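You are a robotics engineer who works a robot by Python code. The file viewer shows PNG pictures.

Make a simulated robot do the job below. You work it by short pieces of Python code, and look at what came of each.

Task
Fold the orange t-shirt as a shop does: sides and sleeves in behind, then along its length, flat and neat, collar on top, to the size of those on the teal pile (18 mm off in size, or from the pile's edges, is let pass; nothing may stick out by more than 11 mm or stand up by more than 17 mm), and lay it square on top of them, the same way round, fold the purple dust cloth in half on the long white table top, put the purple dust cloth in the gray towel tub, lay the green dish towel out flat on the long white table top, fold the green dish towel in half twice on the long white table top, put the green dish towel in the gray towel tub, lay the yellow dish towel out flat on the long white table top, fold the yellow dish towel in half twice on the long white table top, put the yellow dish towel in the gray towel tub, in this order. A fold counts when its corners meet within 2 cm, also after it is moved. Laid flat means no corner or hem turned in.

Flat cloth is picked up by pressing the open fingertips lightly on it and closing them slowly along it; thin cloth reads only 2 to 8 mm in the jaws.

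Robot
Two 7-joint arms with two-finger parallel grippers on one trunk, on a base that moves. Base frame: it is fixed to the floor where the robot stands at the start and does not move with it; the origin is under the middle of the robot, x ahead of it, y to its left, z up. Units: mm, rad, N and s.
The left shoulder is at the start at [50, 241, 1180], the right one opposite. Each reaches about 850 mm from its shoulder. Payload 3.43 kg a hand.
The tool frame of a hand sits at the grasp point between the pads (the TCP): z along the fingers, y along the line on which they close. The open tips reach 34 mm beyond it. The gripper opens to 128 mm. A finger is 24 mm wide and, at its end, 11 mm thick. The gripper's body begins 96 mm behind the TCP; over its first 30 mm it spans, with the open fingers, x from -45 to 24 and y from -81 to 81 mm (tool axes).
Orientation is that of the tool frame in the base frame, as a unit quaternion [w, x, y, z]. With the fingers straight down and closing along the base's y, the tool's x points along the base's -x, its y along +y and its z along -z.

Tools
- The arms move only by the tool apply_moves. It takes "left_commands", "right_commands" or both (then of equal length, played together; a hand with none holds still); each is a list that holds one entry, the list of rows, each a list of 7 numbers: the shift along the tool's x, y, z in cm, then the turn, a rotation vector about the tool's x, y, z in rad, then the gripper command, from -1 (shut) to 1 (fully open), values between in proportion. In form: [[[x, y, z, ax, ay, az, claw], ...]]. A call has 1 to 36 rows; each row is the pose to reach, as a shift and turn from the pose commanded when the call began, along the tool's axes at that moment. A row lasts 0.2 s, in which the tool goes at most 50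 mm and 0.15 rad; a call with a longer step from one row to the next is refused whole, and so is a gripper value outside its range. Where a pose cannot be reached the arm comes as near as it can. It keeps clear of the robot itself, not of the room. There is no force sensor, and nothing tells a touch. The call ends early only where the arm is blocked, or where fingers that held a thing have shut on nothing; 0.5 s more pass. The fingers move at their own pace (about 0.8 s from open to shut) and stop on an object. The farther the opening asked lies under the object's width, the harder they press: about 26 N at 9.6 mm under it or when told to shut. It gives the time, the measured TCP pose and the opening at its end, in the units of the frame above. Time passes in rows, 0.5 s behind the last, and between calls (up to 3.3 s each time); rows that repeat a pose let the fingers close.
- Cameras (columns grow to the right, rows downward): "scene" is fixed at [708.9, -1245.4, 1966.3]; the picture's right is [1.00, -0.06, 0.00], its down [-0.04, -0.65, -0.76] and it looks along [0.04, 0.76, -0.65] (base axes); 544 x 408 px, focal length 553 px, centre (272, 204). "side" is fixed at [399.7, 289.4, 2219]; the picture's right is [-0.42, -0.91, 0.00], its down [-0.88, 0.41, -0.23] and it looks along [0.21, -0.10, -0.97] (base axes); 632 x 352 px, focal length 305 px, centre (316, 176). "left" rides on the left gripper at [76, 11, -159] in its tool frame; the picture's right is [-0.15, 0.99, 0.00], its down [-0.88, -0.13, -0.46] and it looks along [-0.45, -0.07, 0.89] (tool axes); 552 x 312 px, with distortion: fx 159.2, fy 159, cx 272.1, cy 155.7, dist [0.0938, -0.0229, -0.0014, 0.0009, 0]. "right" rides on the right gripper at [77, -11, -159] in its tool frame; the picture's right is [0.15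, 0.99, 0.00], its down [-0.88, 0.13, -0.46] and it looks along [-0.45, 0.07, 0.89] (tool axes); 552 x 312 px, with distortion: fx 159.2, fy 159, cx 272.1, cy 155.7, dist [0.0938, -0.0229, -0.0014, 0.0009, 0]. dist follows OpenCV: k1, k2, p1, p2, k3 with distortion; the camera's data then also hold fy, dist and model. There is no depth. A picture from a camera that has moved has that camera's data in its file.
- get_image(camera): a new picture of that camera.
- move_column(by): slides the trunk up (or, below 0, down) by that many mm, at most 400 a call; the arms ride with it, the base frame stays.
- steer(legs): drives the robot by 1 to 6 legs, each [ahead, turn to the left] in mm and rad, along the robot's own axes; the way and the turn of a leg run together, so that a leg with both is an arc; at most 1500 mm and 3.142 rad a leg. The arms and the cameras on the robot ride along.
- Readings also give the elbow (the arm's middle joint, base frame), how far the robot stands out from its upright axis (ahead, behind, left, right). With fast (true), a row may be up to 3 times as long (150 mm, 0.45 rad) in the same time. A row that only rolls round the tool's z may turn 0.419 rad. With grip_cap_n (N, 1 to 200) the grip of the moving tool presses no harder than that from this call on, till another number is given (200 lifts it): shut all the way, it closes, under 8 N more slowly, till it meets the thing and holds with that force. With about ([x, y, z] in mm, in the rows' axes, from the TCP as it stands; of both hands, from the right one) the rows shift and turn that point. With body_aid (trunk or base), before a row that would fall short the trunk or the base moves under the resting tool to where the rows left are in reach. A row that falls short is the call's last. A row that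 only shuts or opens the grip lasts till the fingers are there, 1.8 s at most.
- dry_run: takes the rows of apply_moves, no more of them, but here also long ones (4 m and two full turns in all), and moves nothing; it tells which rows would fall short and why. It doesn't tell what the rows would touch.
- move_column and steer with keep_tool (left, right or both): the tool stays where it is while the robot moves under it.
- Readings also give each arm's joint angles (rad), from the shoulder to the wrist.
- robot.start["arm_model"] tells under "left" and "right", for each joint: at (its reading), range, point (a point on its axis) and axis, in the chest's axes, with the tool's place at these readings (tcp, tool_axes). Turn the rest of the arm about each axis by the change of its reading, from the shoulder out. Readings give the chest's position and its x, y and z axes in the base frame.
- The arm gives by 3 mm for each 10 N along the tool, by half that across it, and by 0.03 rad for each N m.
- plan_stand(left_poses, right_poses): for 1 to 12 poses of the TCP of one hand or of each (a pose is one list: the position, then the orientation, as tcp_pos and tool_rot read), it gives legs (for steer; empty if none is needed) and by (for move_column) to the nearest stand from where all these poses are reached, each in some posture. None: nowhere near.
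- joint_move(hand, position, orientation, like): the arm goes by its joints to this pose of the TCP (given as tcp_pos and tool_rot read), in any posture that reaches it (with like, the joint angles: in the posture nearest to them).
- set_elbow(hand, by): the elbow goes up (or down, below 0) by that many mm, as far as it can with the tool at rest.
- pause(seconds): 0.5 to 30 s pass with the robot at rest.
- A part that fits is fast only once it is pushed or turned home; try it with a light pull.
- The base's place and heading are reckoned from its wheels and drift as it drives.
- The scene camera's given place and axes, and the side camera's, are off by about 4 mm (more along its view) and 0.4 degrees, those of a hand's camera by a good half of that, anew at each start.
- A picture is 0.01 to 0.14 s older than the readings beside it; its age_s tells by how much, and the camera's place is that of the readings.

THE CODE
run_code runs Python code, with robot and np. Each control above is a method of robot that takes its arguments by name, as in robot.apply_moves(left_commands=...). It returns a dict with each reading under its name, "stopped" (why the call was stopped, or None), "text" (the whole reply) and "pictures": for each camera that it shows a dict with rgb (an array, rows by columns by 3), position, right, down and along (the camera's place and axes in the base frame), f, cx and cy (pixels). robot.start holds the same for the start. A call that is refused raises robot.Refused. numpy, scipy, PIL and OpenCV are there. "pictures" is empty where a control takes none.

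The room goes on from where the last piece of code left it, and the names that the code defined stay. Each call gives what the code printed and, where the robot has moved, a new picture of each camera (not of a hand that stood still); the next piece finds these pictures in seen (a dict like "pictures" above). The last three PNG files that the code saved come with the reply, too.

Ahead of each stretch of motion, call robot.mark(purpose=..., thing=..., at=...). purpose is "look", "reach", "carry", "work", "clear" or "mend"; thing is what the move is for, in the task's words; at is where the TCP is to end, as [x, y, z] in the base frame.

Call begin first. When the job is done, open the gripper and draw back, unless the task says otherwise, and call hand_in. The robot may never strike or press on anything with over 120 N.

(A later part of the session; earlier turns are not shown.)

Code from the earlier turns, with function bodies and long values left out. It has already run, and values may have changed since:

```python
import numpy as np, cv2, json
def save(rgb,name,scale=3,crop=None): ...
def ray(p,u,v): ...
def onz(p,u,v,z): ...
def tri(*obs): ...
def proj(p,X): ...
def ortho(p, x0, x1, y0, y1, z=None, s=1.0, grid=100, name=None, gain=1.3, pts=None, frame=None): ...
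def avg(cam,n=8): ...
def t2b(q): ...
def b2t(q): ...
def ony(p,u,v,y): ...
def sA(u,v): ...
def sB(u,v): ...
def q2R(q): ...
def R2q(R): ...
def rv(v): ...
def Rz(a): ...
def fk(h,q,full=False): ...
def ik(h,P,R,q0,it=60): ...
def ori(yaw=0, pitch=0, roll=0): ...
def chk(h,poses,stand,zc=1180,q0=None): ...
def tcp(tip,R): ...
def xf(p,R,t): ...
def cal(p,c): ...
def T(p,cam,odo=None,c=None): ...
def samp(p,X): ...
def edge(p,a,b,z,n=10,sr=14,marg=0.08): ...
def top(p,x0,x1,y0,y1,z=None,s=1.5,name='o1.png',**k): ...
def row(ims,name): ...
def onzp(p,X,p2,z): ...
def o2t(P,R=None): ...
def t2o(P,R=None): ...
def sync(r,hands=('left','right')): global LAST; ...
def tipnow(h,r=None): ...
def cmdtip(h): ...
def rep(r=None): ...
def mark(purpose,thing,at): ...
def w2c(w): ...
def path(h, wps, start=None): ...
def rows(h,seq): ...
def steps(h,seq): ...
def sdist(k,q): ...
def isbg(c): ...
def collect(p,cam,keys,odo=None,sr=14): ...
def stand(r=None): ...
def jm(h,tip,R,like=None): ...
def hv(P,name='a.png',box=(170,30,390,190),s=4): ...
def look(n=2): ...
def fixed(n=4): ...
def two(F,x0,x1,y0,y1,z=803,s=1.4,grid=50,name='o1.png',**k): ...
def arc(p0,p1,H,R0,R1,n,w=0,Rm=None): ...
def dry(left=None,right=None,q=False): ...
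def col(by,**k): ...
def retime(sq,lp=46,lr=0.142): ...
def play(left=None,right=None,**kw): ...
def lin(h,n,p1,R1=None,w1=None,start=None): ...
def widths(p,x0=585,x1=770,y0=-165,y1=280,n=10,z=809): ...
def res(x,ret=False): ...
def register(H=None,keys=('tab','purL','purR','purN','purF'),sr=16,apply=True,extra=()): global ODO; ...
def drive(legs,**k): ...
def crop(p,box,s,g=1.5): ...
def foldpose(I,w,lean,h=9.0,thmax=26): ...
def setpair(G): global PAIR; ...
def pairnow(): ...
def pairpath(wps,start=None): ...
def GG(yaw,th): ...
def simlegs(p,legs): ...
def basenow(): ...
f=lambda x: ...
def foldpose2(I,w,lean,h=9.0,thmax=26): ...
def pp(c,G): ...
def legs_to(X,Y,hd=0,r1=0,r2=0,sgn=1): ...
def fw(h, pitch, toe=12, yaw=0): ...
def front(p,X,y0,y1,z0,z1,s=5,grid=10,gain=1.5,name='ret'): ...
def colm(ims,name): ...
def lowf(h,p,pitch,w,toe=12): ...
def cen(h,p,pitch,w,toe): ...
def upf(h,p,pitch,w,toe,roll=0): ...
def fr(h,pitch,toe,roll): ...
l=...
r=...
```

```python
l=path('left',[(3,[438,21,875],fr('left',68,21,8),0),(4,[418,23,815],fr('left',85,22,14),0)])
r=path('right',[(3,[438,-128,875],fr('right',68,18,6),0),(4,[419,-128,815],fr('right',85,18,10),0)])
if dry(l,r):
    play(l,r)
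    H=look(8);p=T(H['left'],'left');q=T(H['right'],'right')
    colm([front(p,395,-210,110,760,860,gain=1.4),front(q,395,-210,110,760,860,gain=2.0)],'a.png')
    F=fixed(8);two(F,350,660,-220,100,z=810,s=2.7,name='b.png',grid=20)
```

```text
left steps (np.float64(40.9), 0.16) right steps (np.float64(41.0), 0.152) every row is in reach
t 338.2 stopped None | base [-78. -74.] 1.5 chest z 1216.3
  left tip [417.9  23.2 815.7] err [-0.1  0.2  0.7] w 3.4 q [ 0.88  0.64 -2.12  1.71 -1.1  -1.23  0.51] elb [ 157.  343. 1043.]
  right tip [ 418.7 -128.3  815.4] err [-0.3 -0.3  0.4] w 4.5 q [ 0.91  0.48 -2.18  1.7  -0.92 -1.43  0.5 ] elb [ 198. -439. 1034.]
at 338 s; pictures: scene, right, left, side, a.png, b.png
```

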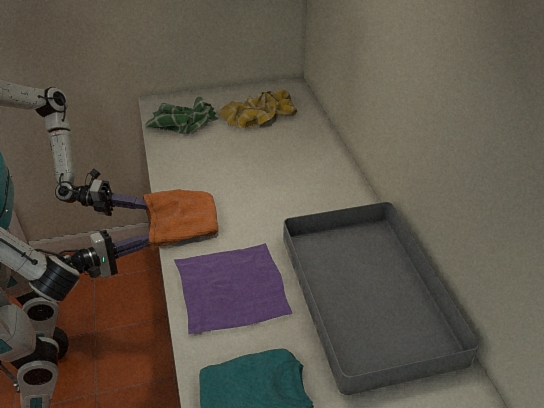

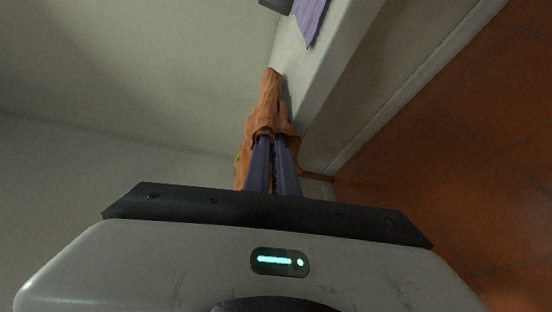

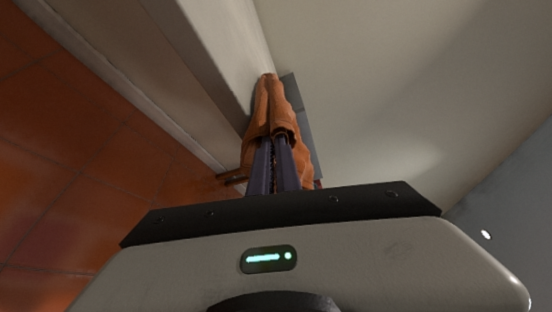

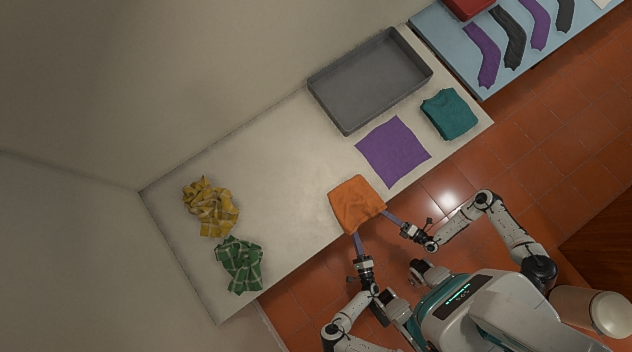

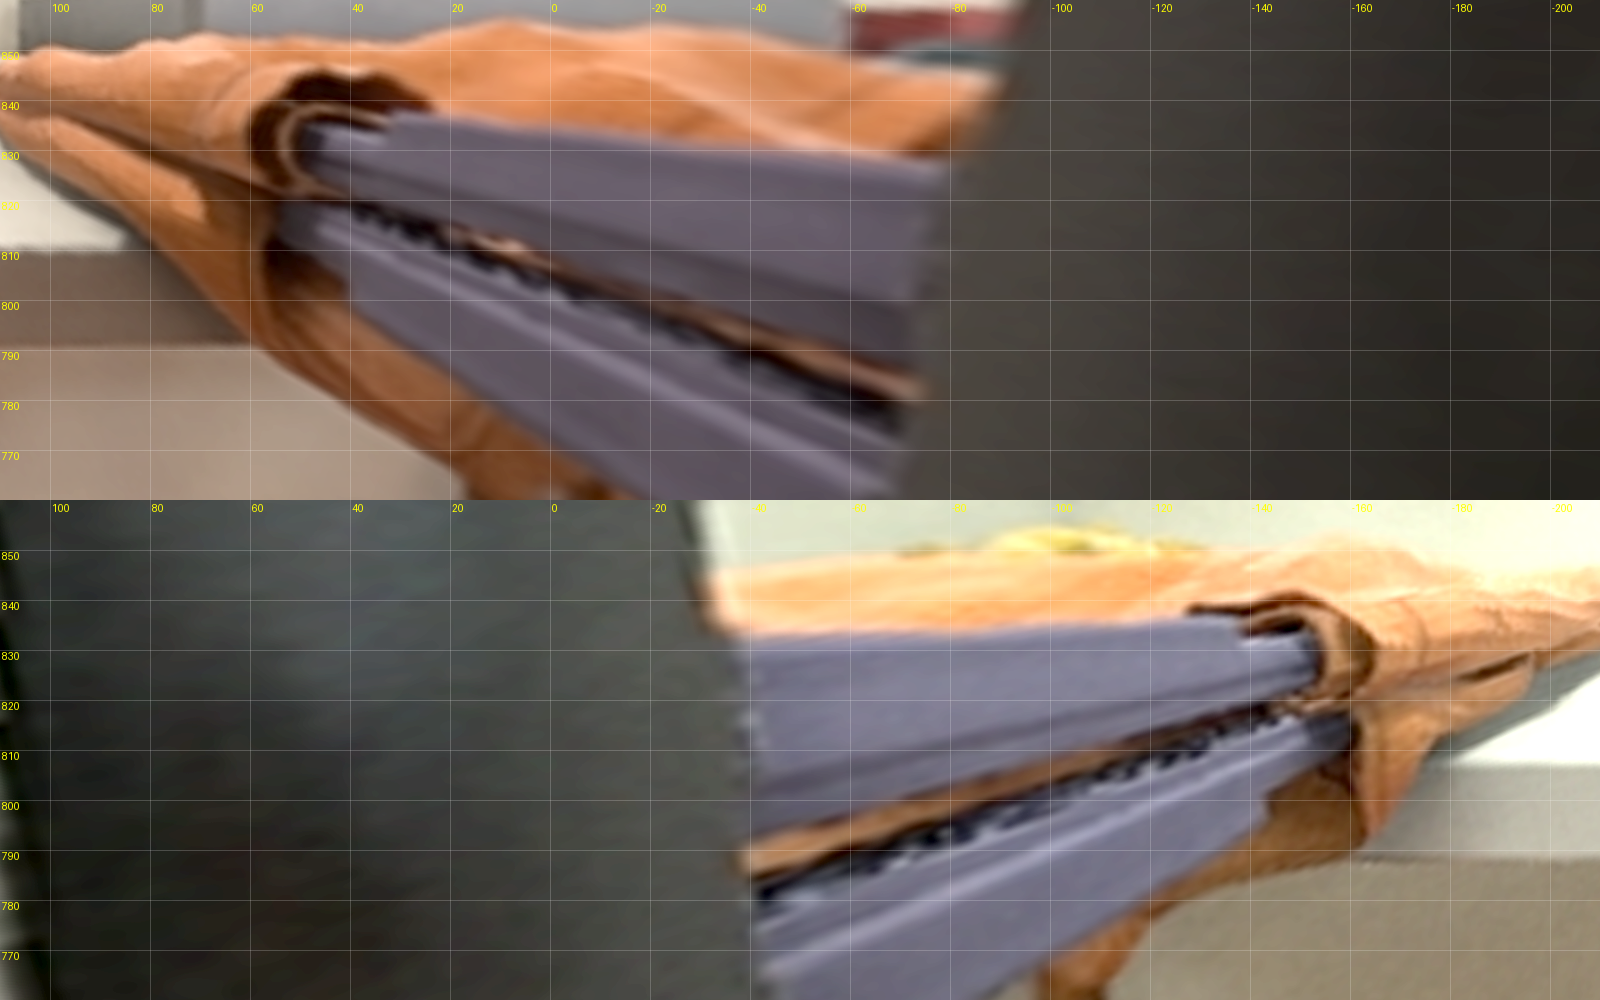

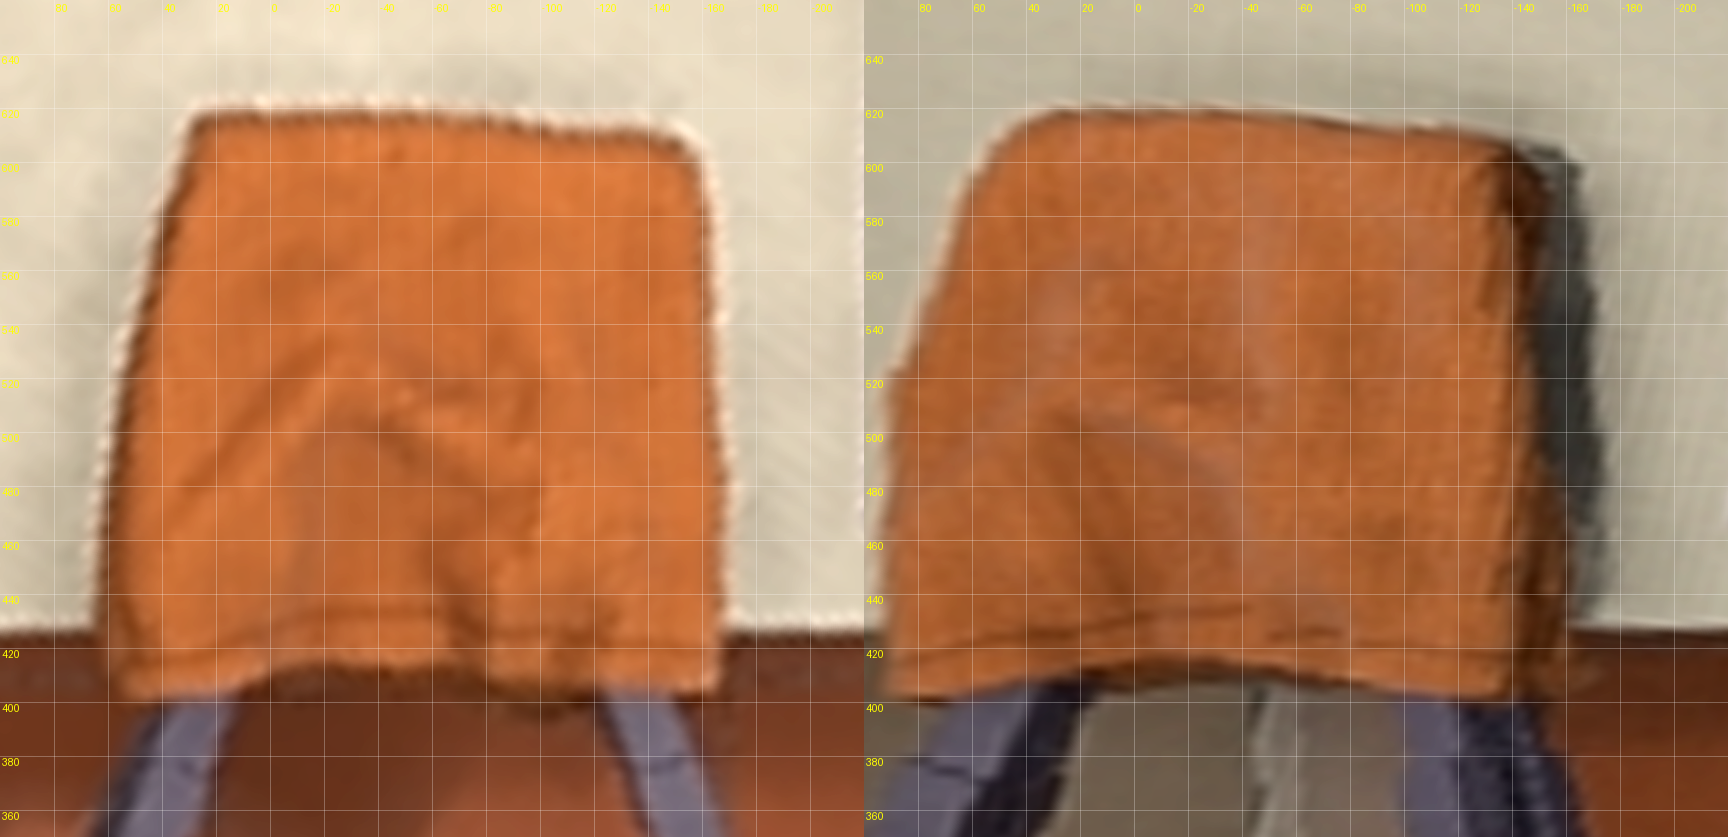

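```python
l=path('left',[(2,*upf('left',[418,23,817],80,20,22,14)),(3,*upf('left',[418,23,817],61,34,22,14)),(3,*upf('left',[419,23,848],61,34,22,14))])
r=path('right',[(2,*upf('right',[419,-128,817],80,20,18,12)),(3,*upf('right',[419,-128,817],61,34,18,14)),(3,*upf('right',[420,-128,848],61,34,18,14))])
if dry(l,r):
    play(l,r)
    H=look(8)
    row([crop(H['left'],(210,70,340,190),6.7,1.3),crop(H['right'],(210,70,340,190),6.7,1.6)],'a.png')
    F=fixed(8);two(F,350,520,-220,100,z=830,s=2.7,name='b.png',grid=20)
```

```text
left steps (np.float64(14.9), 0.146) right steps (np.float64(14.9), 0.142) every row is in reach
t 340.7 stopped None | base [-78. -74.] 1.4 chest z 1215.8
  left tip [412.1  26.8 833.2] err [-0.2 -0.1  0.4] w 34.4 q [ 1.17  0.79 -2.12  2.06 -0.51 -0.96  0.3 ] elb [ 170.  381. 1116.]
  right tip [ 412.9 -132.5  833.3] err [-0.3 -0.6  0.3] w 34.4 q [ 1.15  0.64 -2.11  2.07 -0.38 -1.21  0.26] elb [ 217. -479. 1100.]
at 341 s; pictures: scene, right, left, side, a.png, b.png
```

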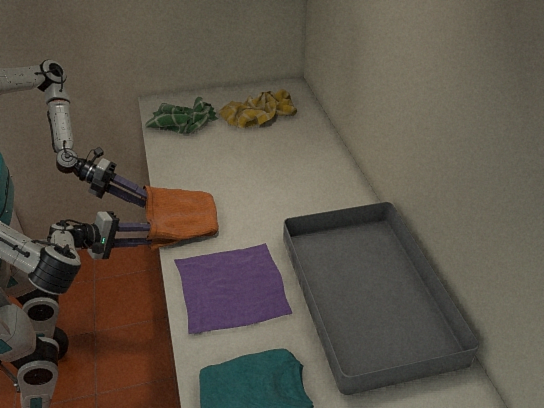

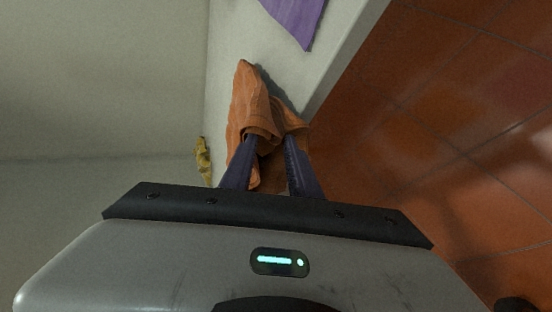

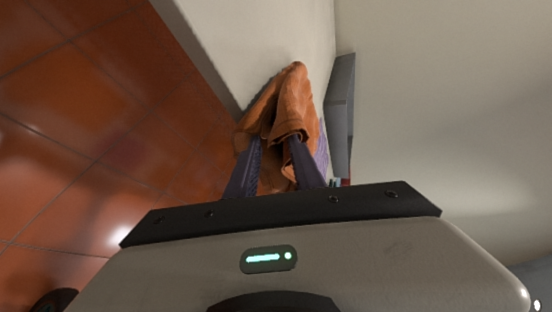

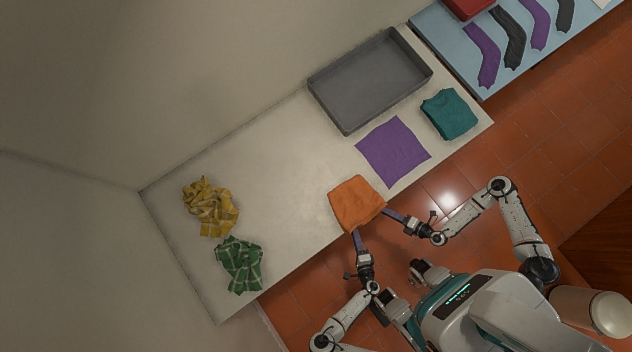

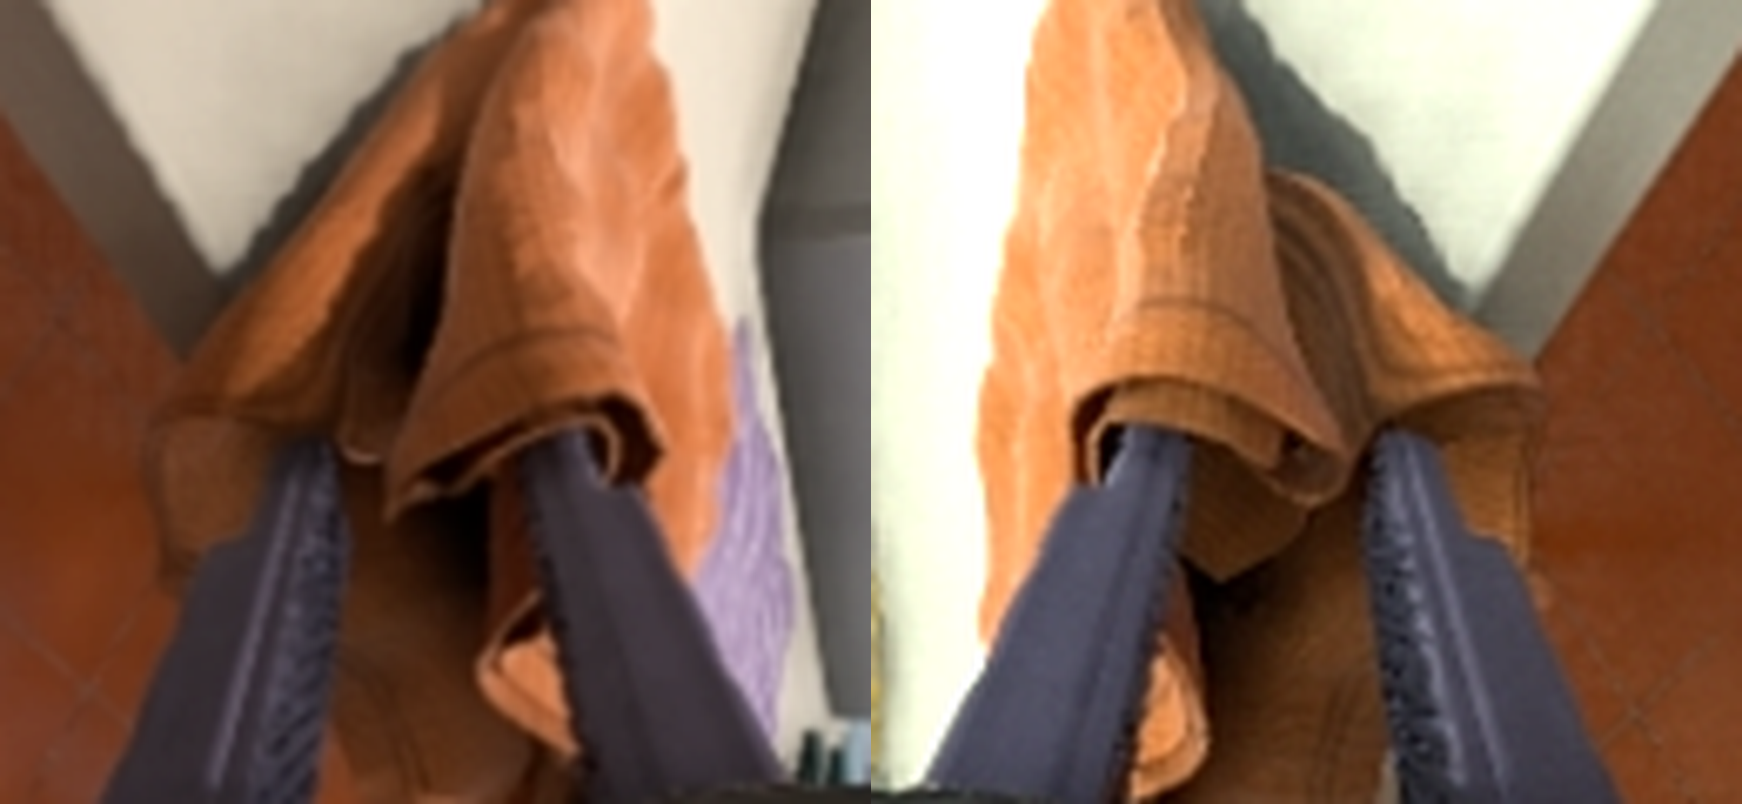

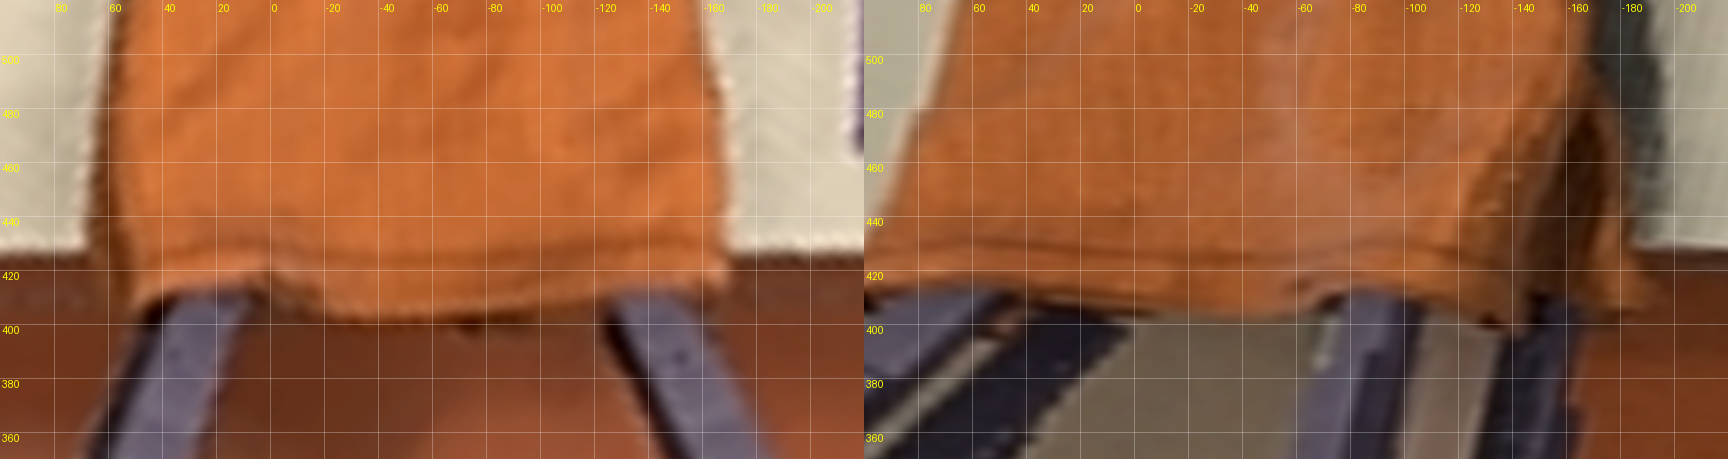

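```python
l=path('left',[(3,*upf('left',[428,22,868],66,45,22,16)),(2,*upf('left',[430,22,868],70,45,22,38)),(3,*upf('left',[433,22,868],72,7,22,34)),(2,None,None,0)])
r=path('right',[(3,*upf('right',[429,-128,868],66,45,18,16)),(2,*upf('right',[431,-128,868],70,45,18,32)),(3,*upf('right',[434,-128,868],72,7,18,28)),(2,None,None,0)])
l=l[:7]+[(p,R,0) for p,R,w in l[7:]];r=r[:7]+[(p,R,0) for p,R,w in r[7:]]
if dry(l,r):
    try: play(l,r)
    except RuntimeError: pass
    H=look(8)
    row([crop(H['left'],(210,70,340,190),6.7,1.3),crop(H['right'],(210,70,340,190),6.7,1.6)],'a.png')
```

```text
left steps (np.float64(8.6), 0.213) right steps (np.float64(8.8), 0.158) every row is in reach
t 345.1 stopped None | base [-78. -74.] 1.5 chest z 1215.7
  left tip [431.8  23.8 865.1] err [-1.  -0.   0.1] w 2.9 q [ 1.15  0.76 -2.13  2.03 -0.7  -1.06  0.  ] elb [ 174.  374. 1110.]
  right tip [ 433.2 -129.8  865.3] err [-0.3 -0.3  0.4] w 2.9 q [ 1.14  0.61 -2.13  2.02 -0.56 -1.3   0.04] elb [ 219. -471. 1095.]
at 346 s; pictures: scene, right, left, side, a.png
```

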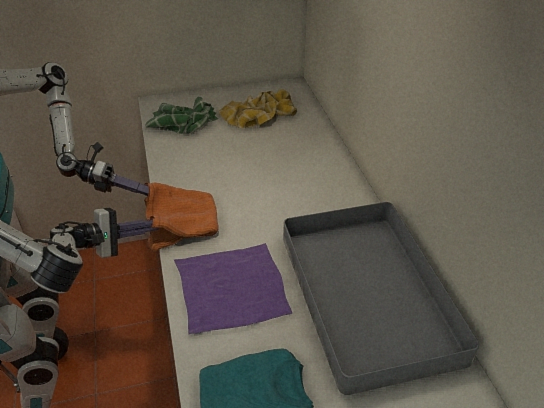

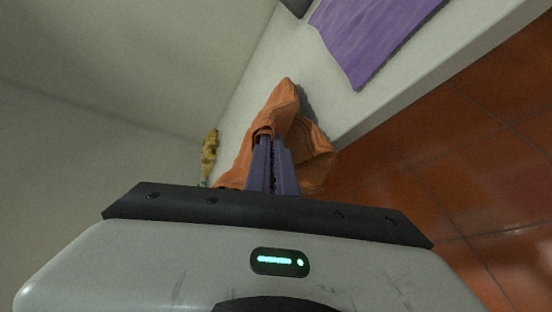

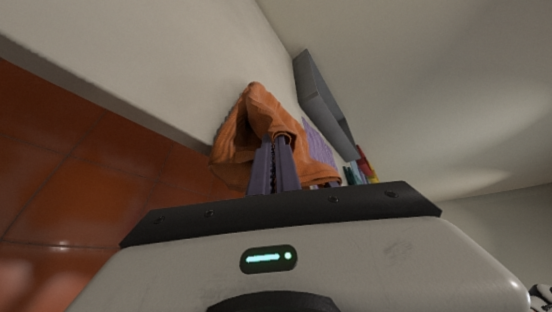

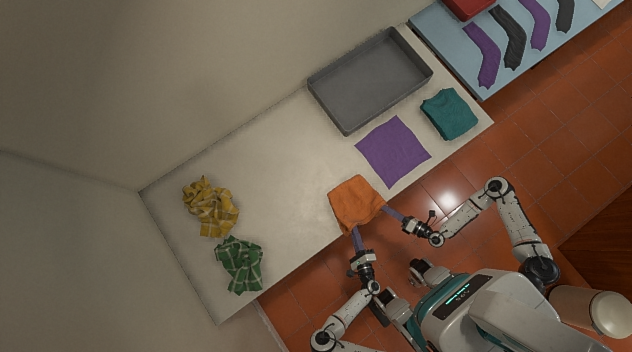

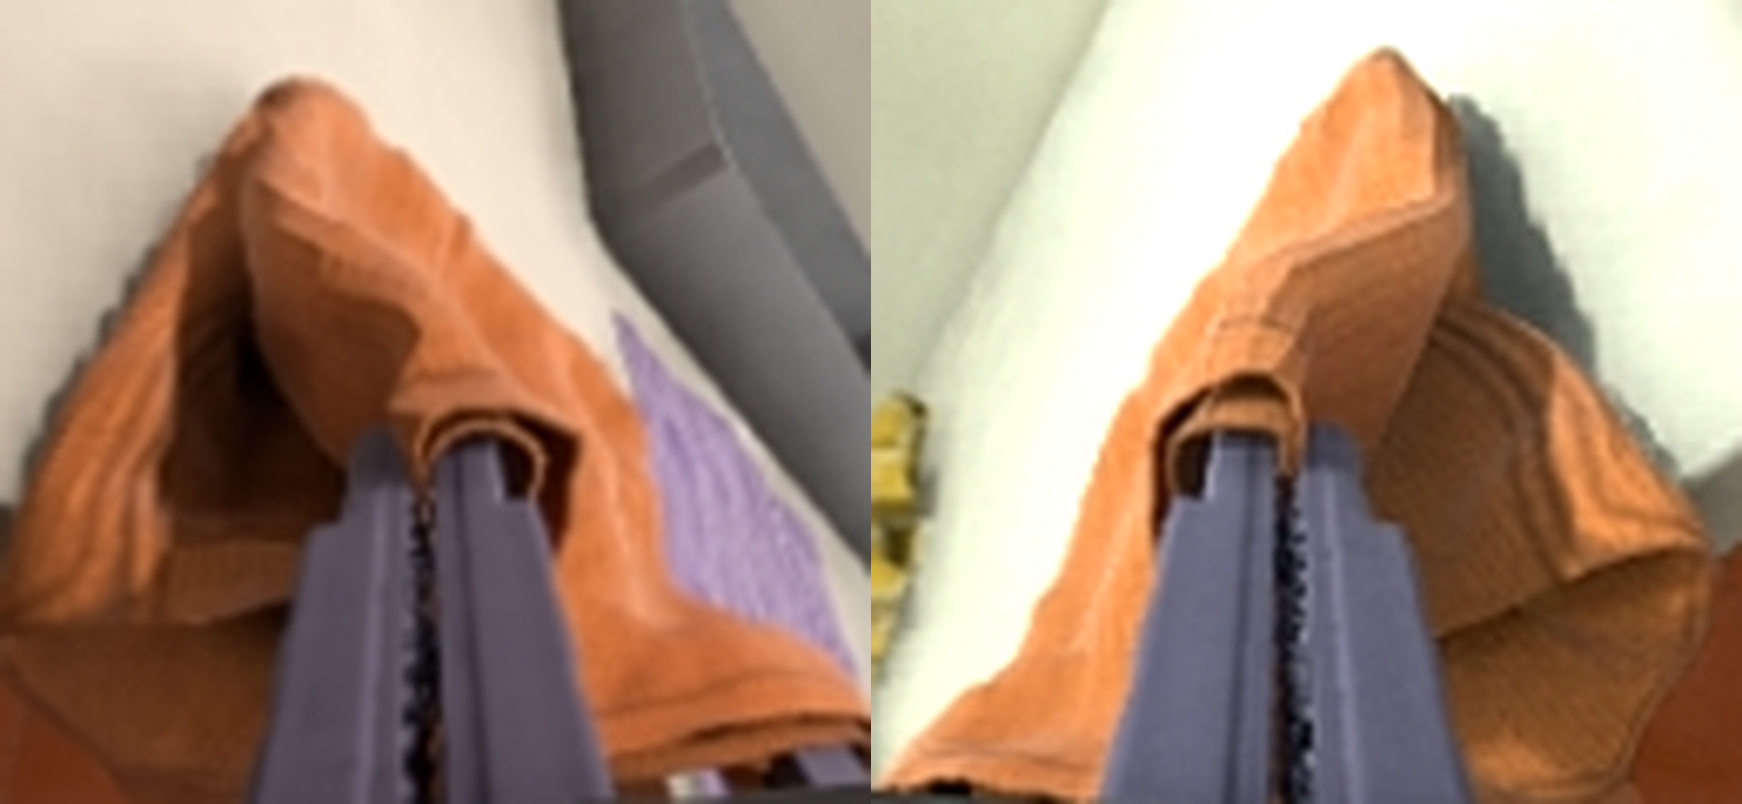

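```python
mark('work','orange t-shirt',[835,-50,860])
l=path('left',[(3,[472,22,935],fr('left',52,20,22),0),(3,[540,21,985],fr('left',28,18,10),0)])
r=path('right',[(3,[473,-128,935],fr('right',52,18,20),0),(3,[540,-129,985],fr('right',28,17,10),0)])
if dry(l,r):
    play(l,r,show=False)
    drive([[130,-0.025]])
    H=look(6);F=fixed(6)
    row([crop(H['left'],(150,50,380,205),3.8,1.3),crop(H['right'],(170,50,400,205),3.8,1.6)],'a.png')
    row([crop(F['scene'],(125,135,275,260),6,1.4),crop(F['side'],(300,148,402,240),8,1.3)],'b.png')
```

```text
left steps (np.float64(40.7), 0.217) right steps (np.float64(40.4), 0.207) every row is in reach
t 349.5 stopped None | base [ 50. -71.] -0.0 chest z 1215.5
  left tip [668.    6.3 984.9] err [0. 0. 0.] w 2.9 q [ 1.87  0.56 -2.01  1.59  1.58 -0.76 -0.78] elb [ 364.  317. 1288.]
  right tip [ 665.  -144.2  985. ] err [0. 0. 0.] w 2.9 q [ 1.74  0.56 -1.82  1.61  1.4  -0.92 -0.65] elb [ 369. -464. 1257.]
at 350 s; pictures: scene, right, left, side, a.png, b.png
```

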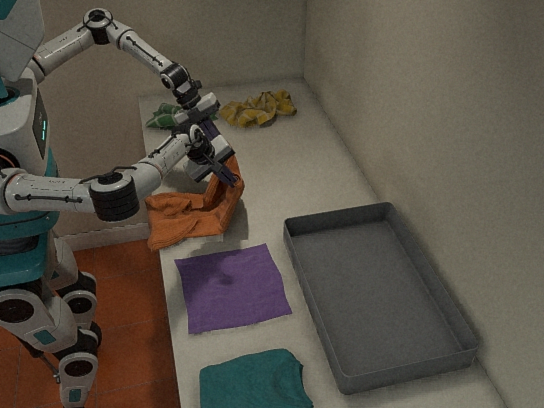

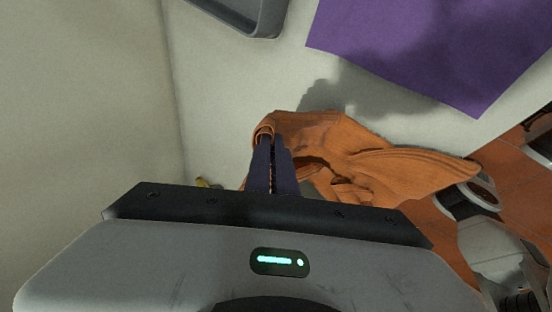

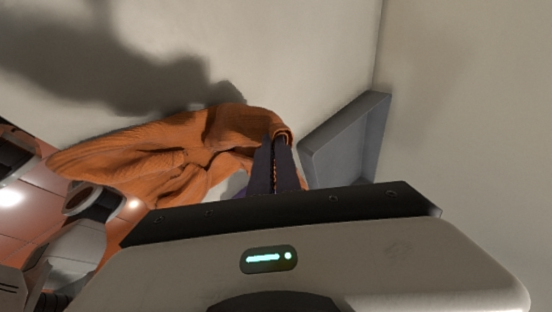

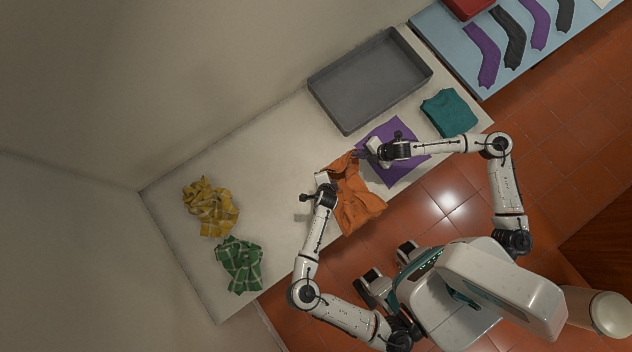

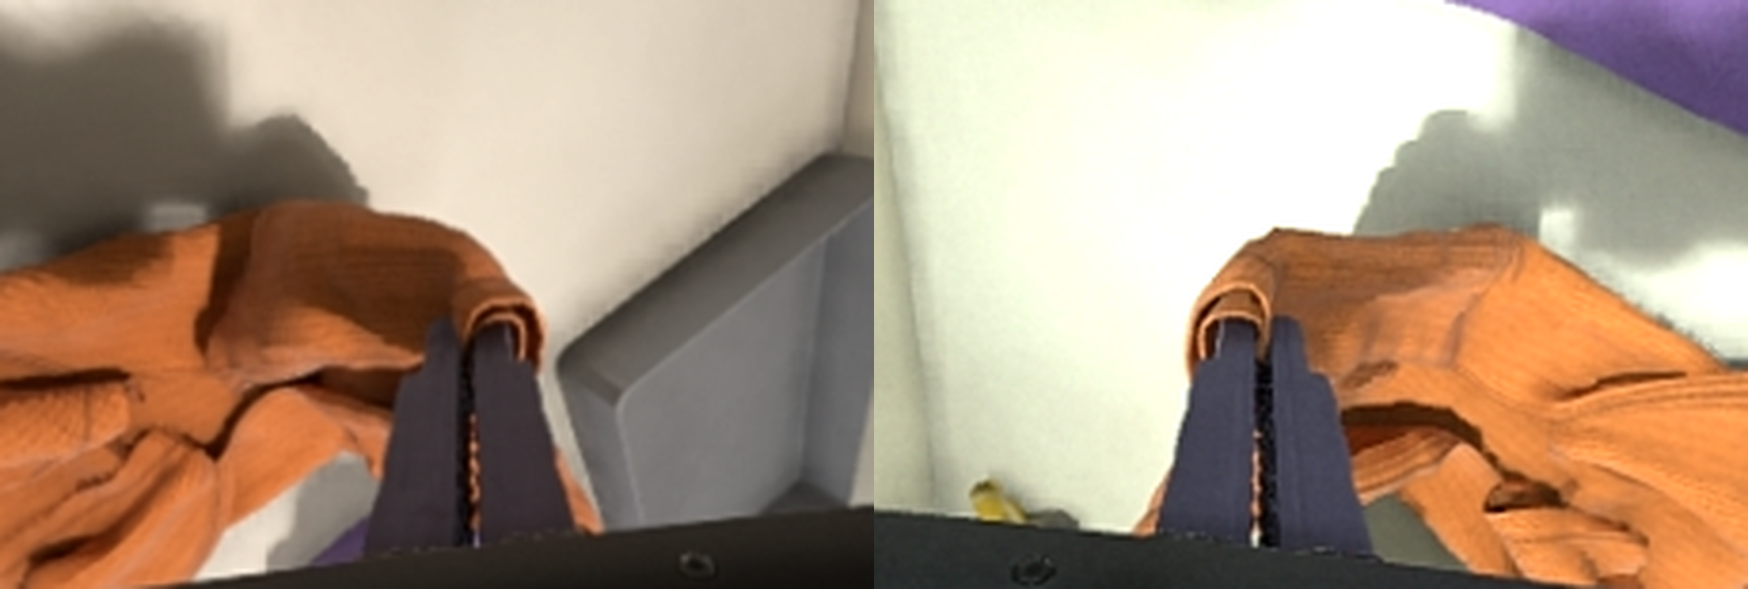

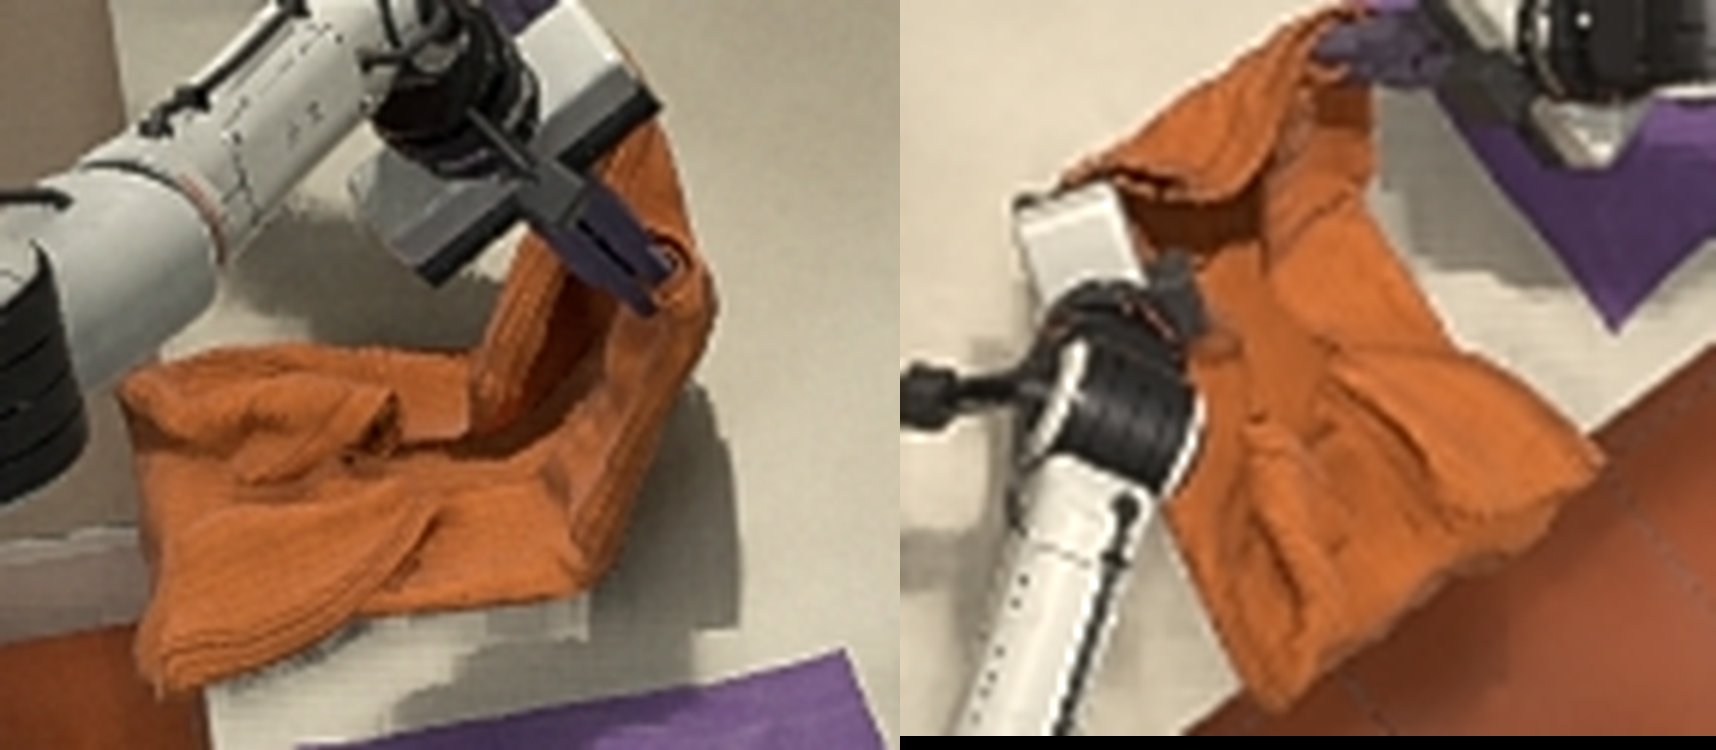

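```python
drive([[188,0]],keep_tool='both')
H=look(4);register(H,keys=('tab','purL','purR','purN','purF'),sr=16);rep()
HT={c:T(H[c],c) for c in H};F=fixed(8)
two(F,350,750,-240,120,z=808,s=2.3,name='a.png',grid=20)
two(HT,350,750,-240,120,z=808,s=2.3,name='b.png',grid=20)
```

```text
t 354.3 stopped None | base [240. -73.] -0.3 chest z 1214.7
  left tip [670.2   7.  985.3] err [0. 0. 0.] w 2.9 q [ 2.02  0.79 -2.06  2.35  1.15 -0.91 -0.12] elb [ 505.  375. 1307.]
  right tip [ 667.3 -143.8  985.2] err [0. 0. 0.] w 2.9 q [ 1.83  0.76 -1.84  2.36  1.1  -1.11 -0.06] elb [ 522. -514. 1269.]
register n [0, 7] base shift [ 1. -2.] turn deg 0.31 rms 0.9
t 354.3 stopped None | base [241. -75.] -0.0 chest z 1214.7
  left tip [670.7   7.3 985.3] err [0. 0. 0.] w 2.9 q [ 2.02  0.79 -2.06  2.35  1.15 -0.91 -0.12] elb [ 503.  374. 1307.]
  right tip [ 668.7 -143.5  985.2] err [0. 0. 0.] w 2.9 q [ 1.83  0.76 -1.84  2.36  1.1  -1.11 -0.06] elb [ 525. -515. 1269.]
at 354 s; pictures: scene, side, a.png, b.png
```

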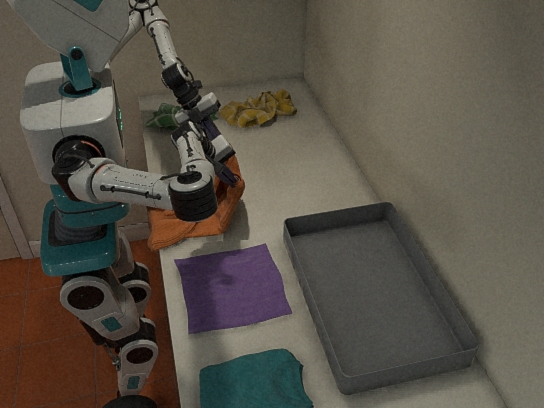

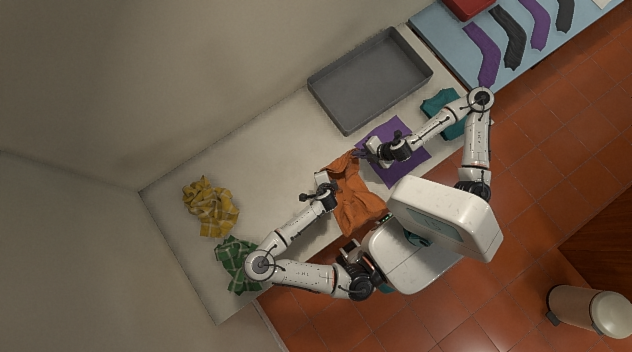

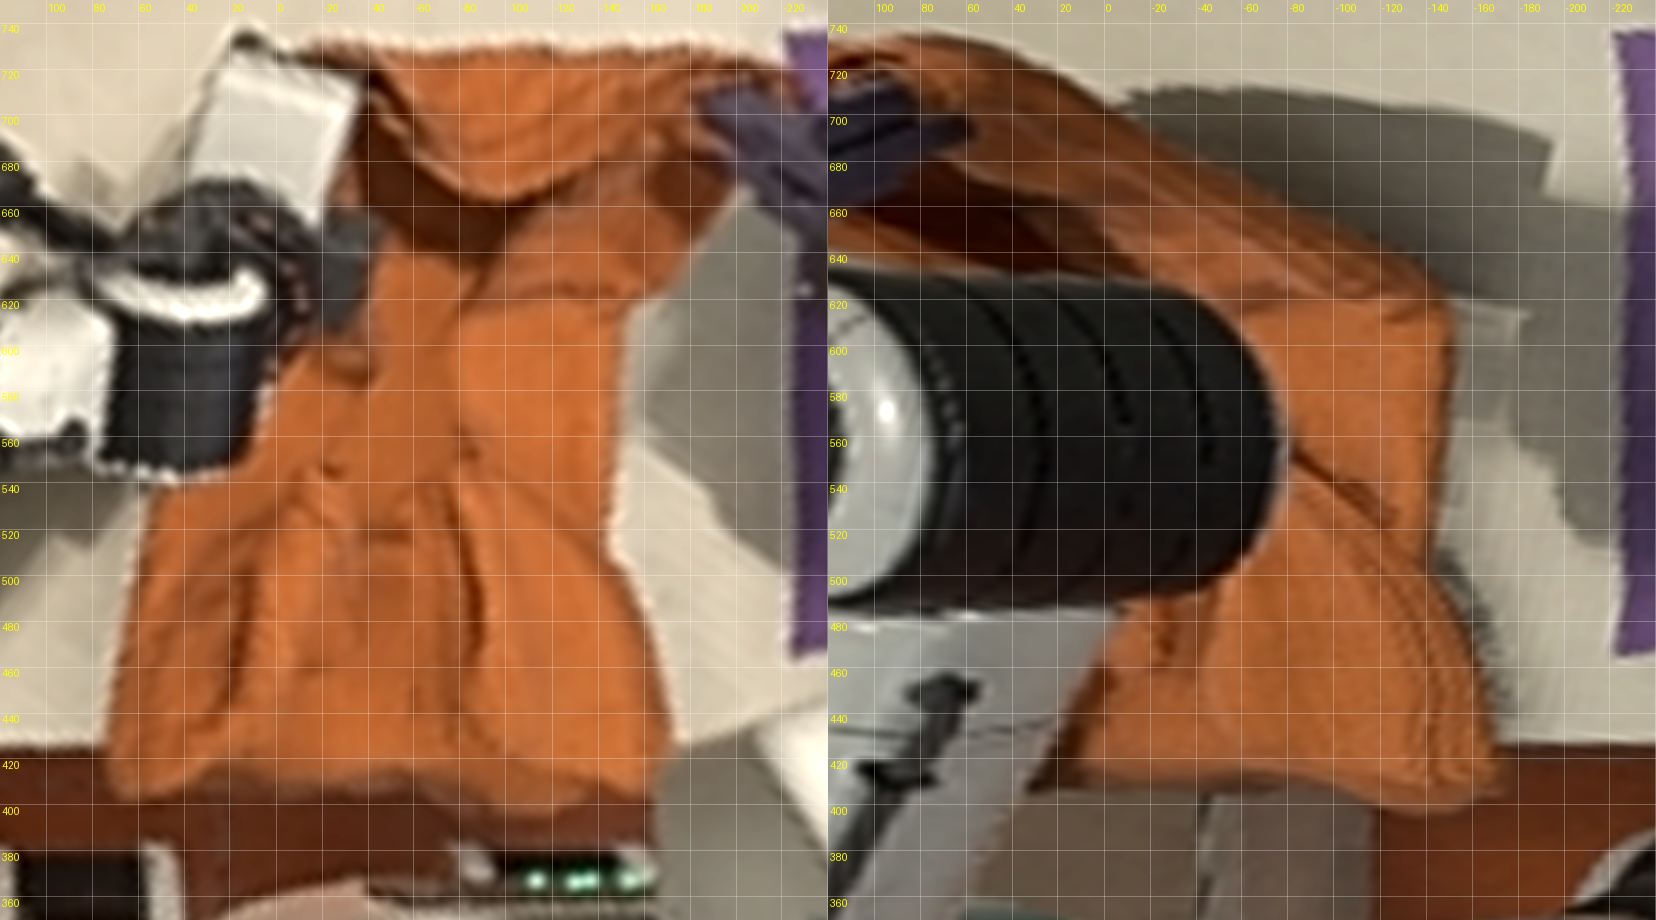

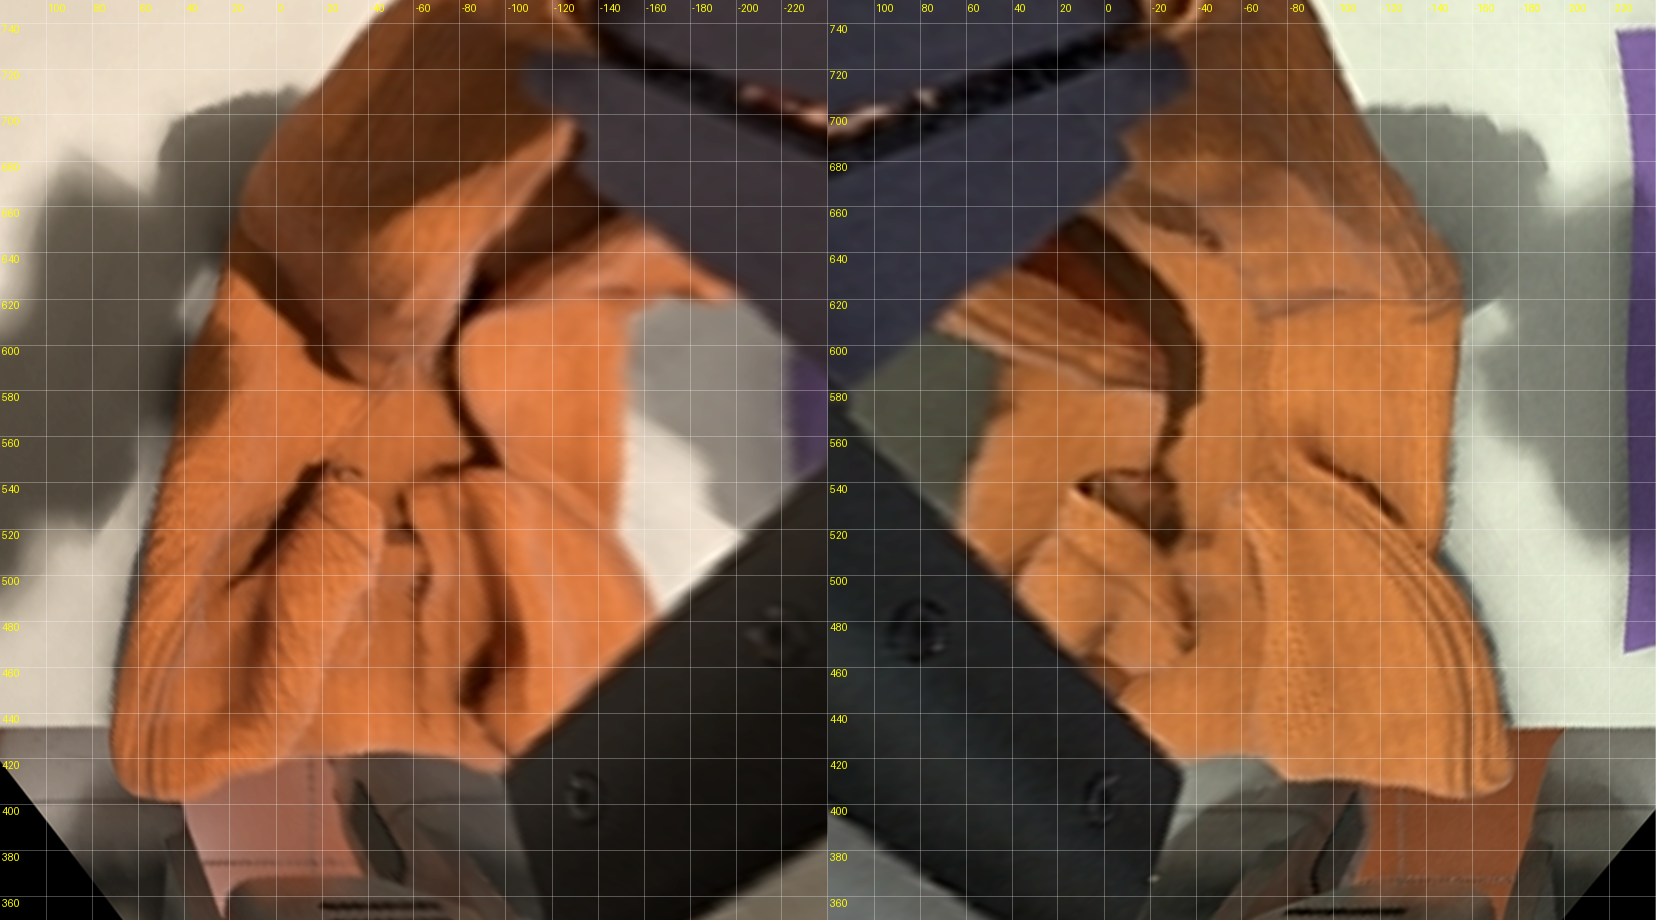

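```python
l=path('left',[(3,[745,12,957],fr('left',15,17,6),0),(3,[800,13,895],fr('left',4,17,3),0),(3,[826,12,838],fr('left',-1,17,0),0)])
r=path('right',[(3,[745,-140,957],fr('right',15,17,6),0),(3,[800,-139,895],fr('right',4,17,3),0),(3,[826,-138,838],fr('right',-1,17,0),0)])
if dry(l,r):
    play(l,r)
    H=look(6);F=fixed(8);HT={c:T(H[c],c) for c in H}
    two(F,560,920,-240,120,z=808,s=2.3,name='a.png',grid=20)
    two(HT,560,920,-240,120,z=808,s=2.3,name='b.png',grid=20)
```

```text
left steps (np.float64(35.2), 0.11) right steps (np.float64(36.2), 0.106) every row is in reach
t 356.7 stopped None | base [241. -75.] -0.0 chest z 1214.2
  left tip [825.9  11.  838.3] err [-0.1 -1.   0.3] w 2.9 q [ 1.51  0.32 -1.91  0.99  2.   -1.09 -1.03] elb [ 591.  247. 1190.]
  right tip [ 826.3 -137.9  837.5] err [ 0.3  0.1 -0.5] w 2.9 q [ 1.44  0.29 -1.75  0.96  1.86 -1.15 -0.98] elb [ 592. -385. 1170.]
at 357 s; pictures: scene, right, left, side, a.png, b.png
```

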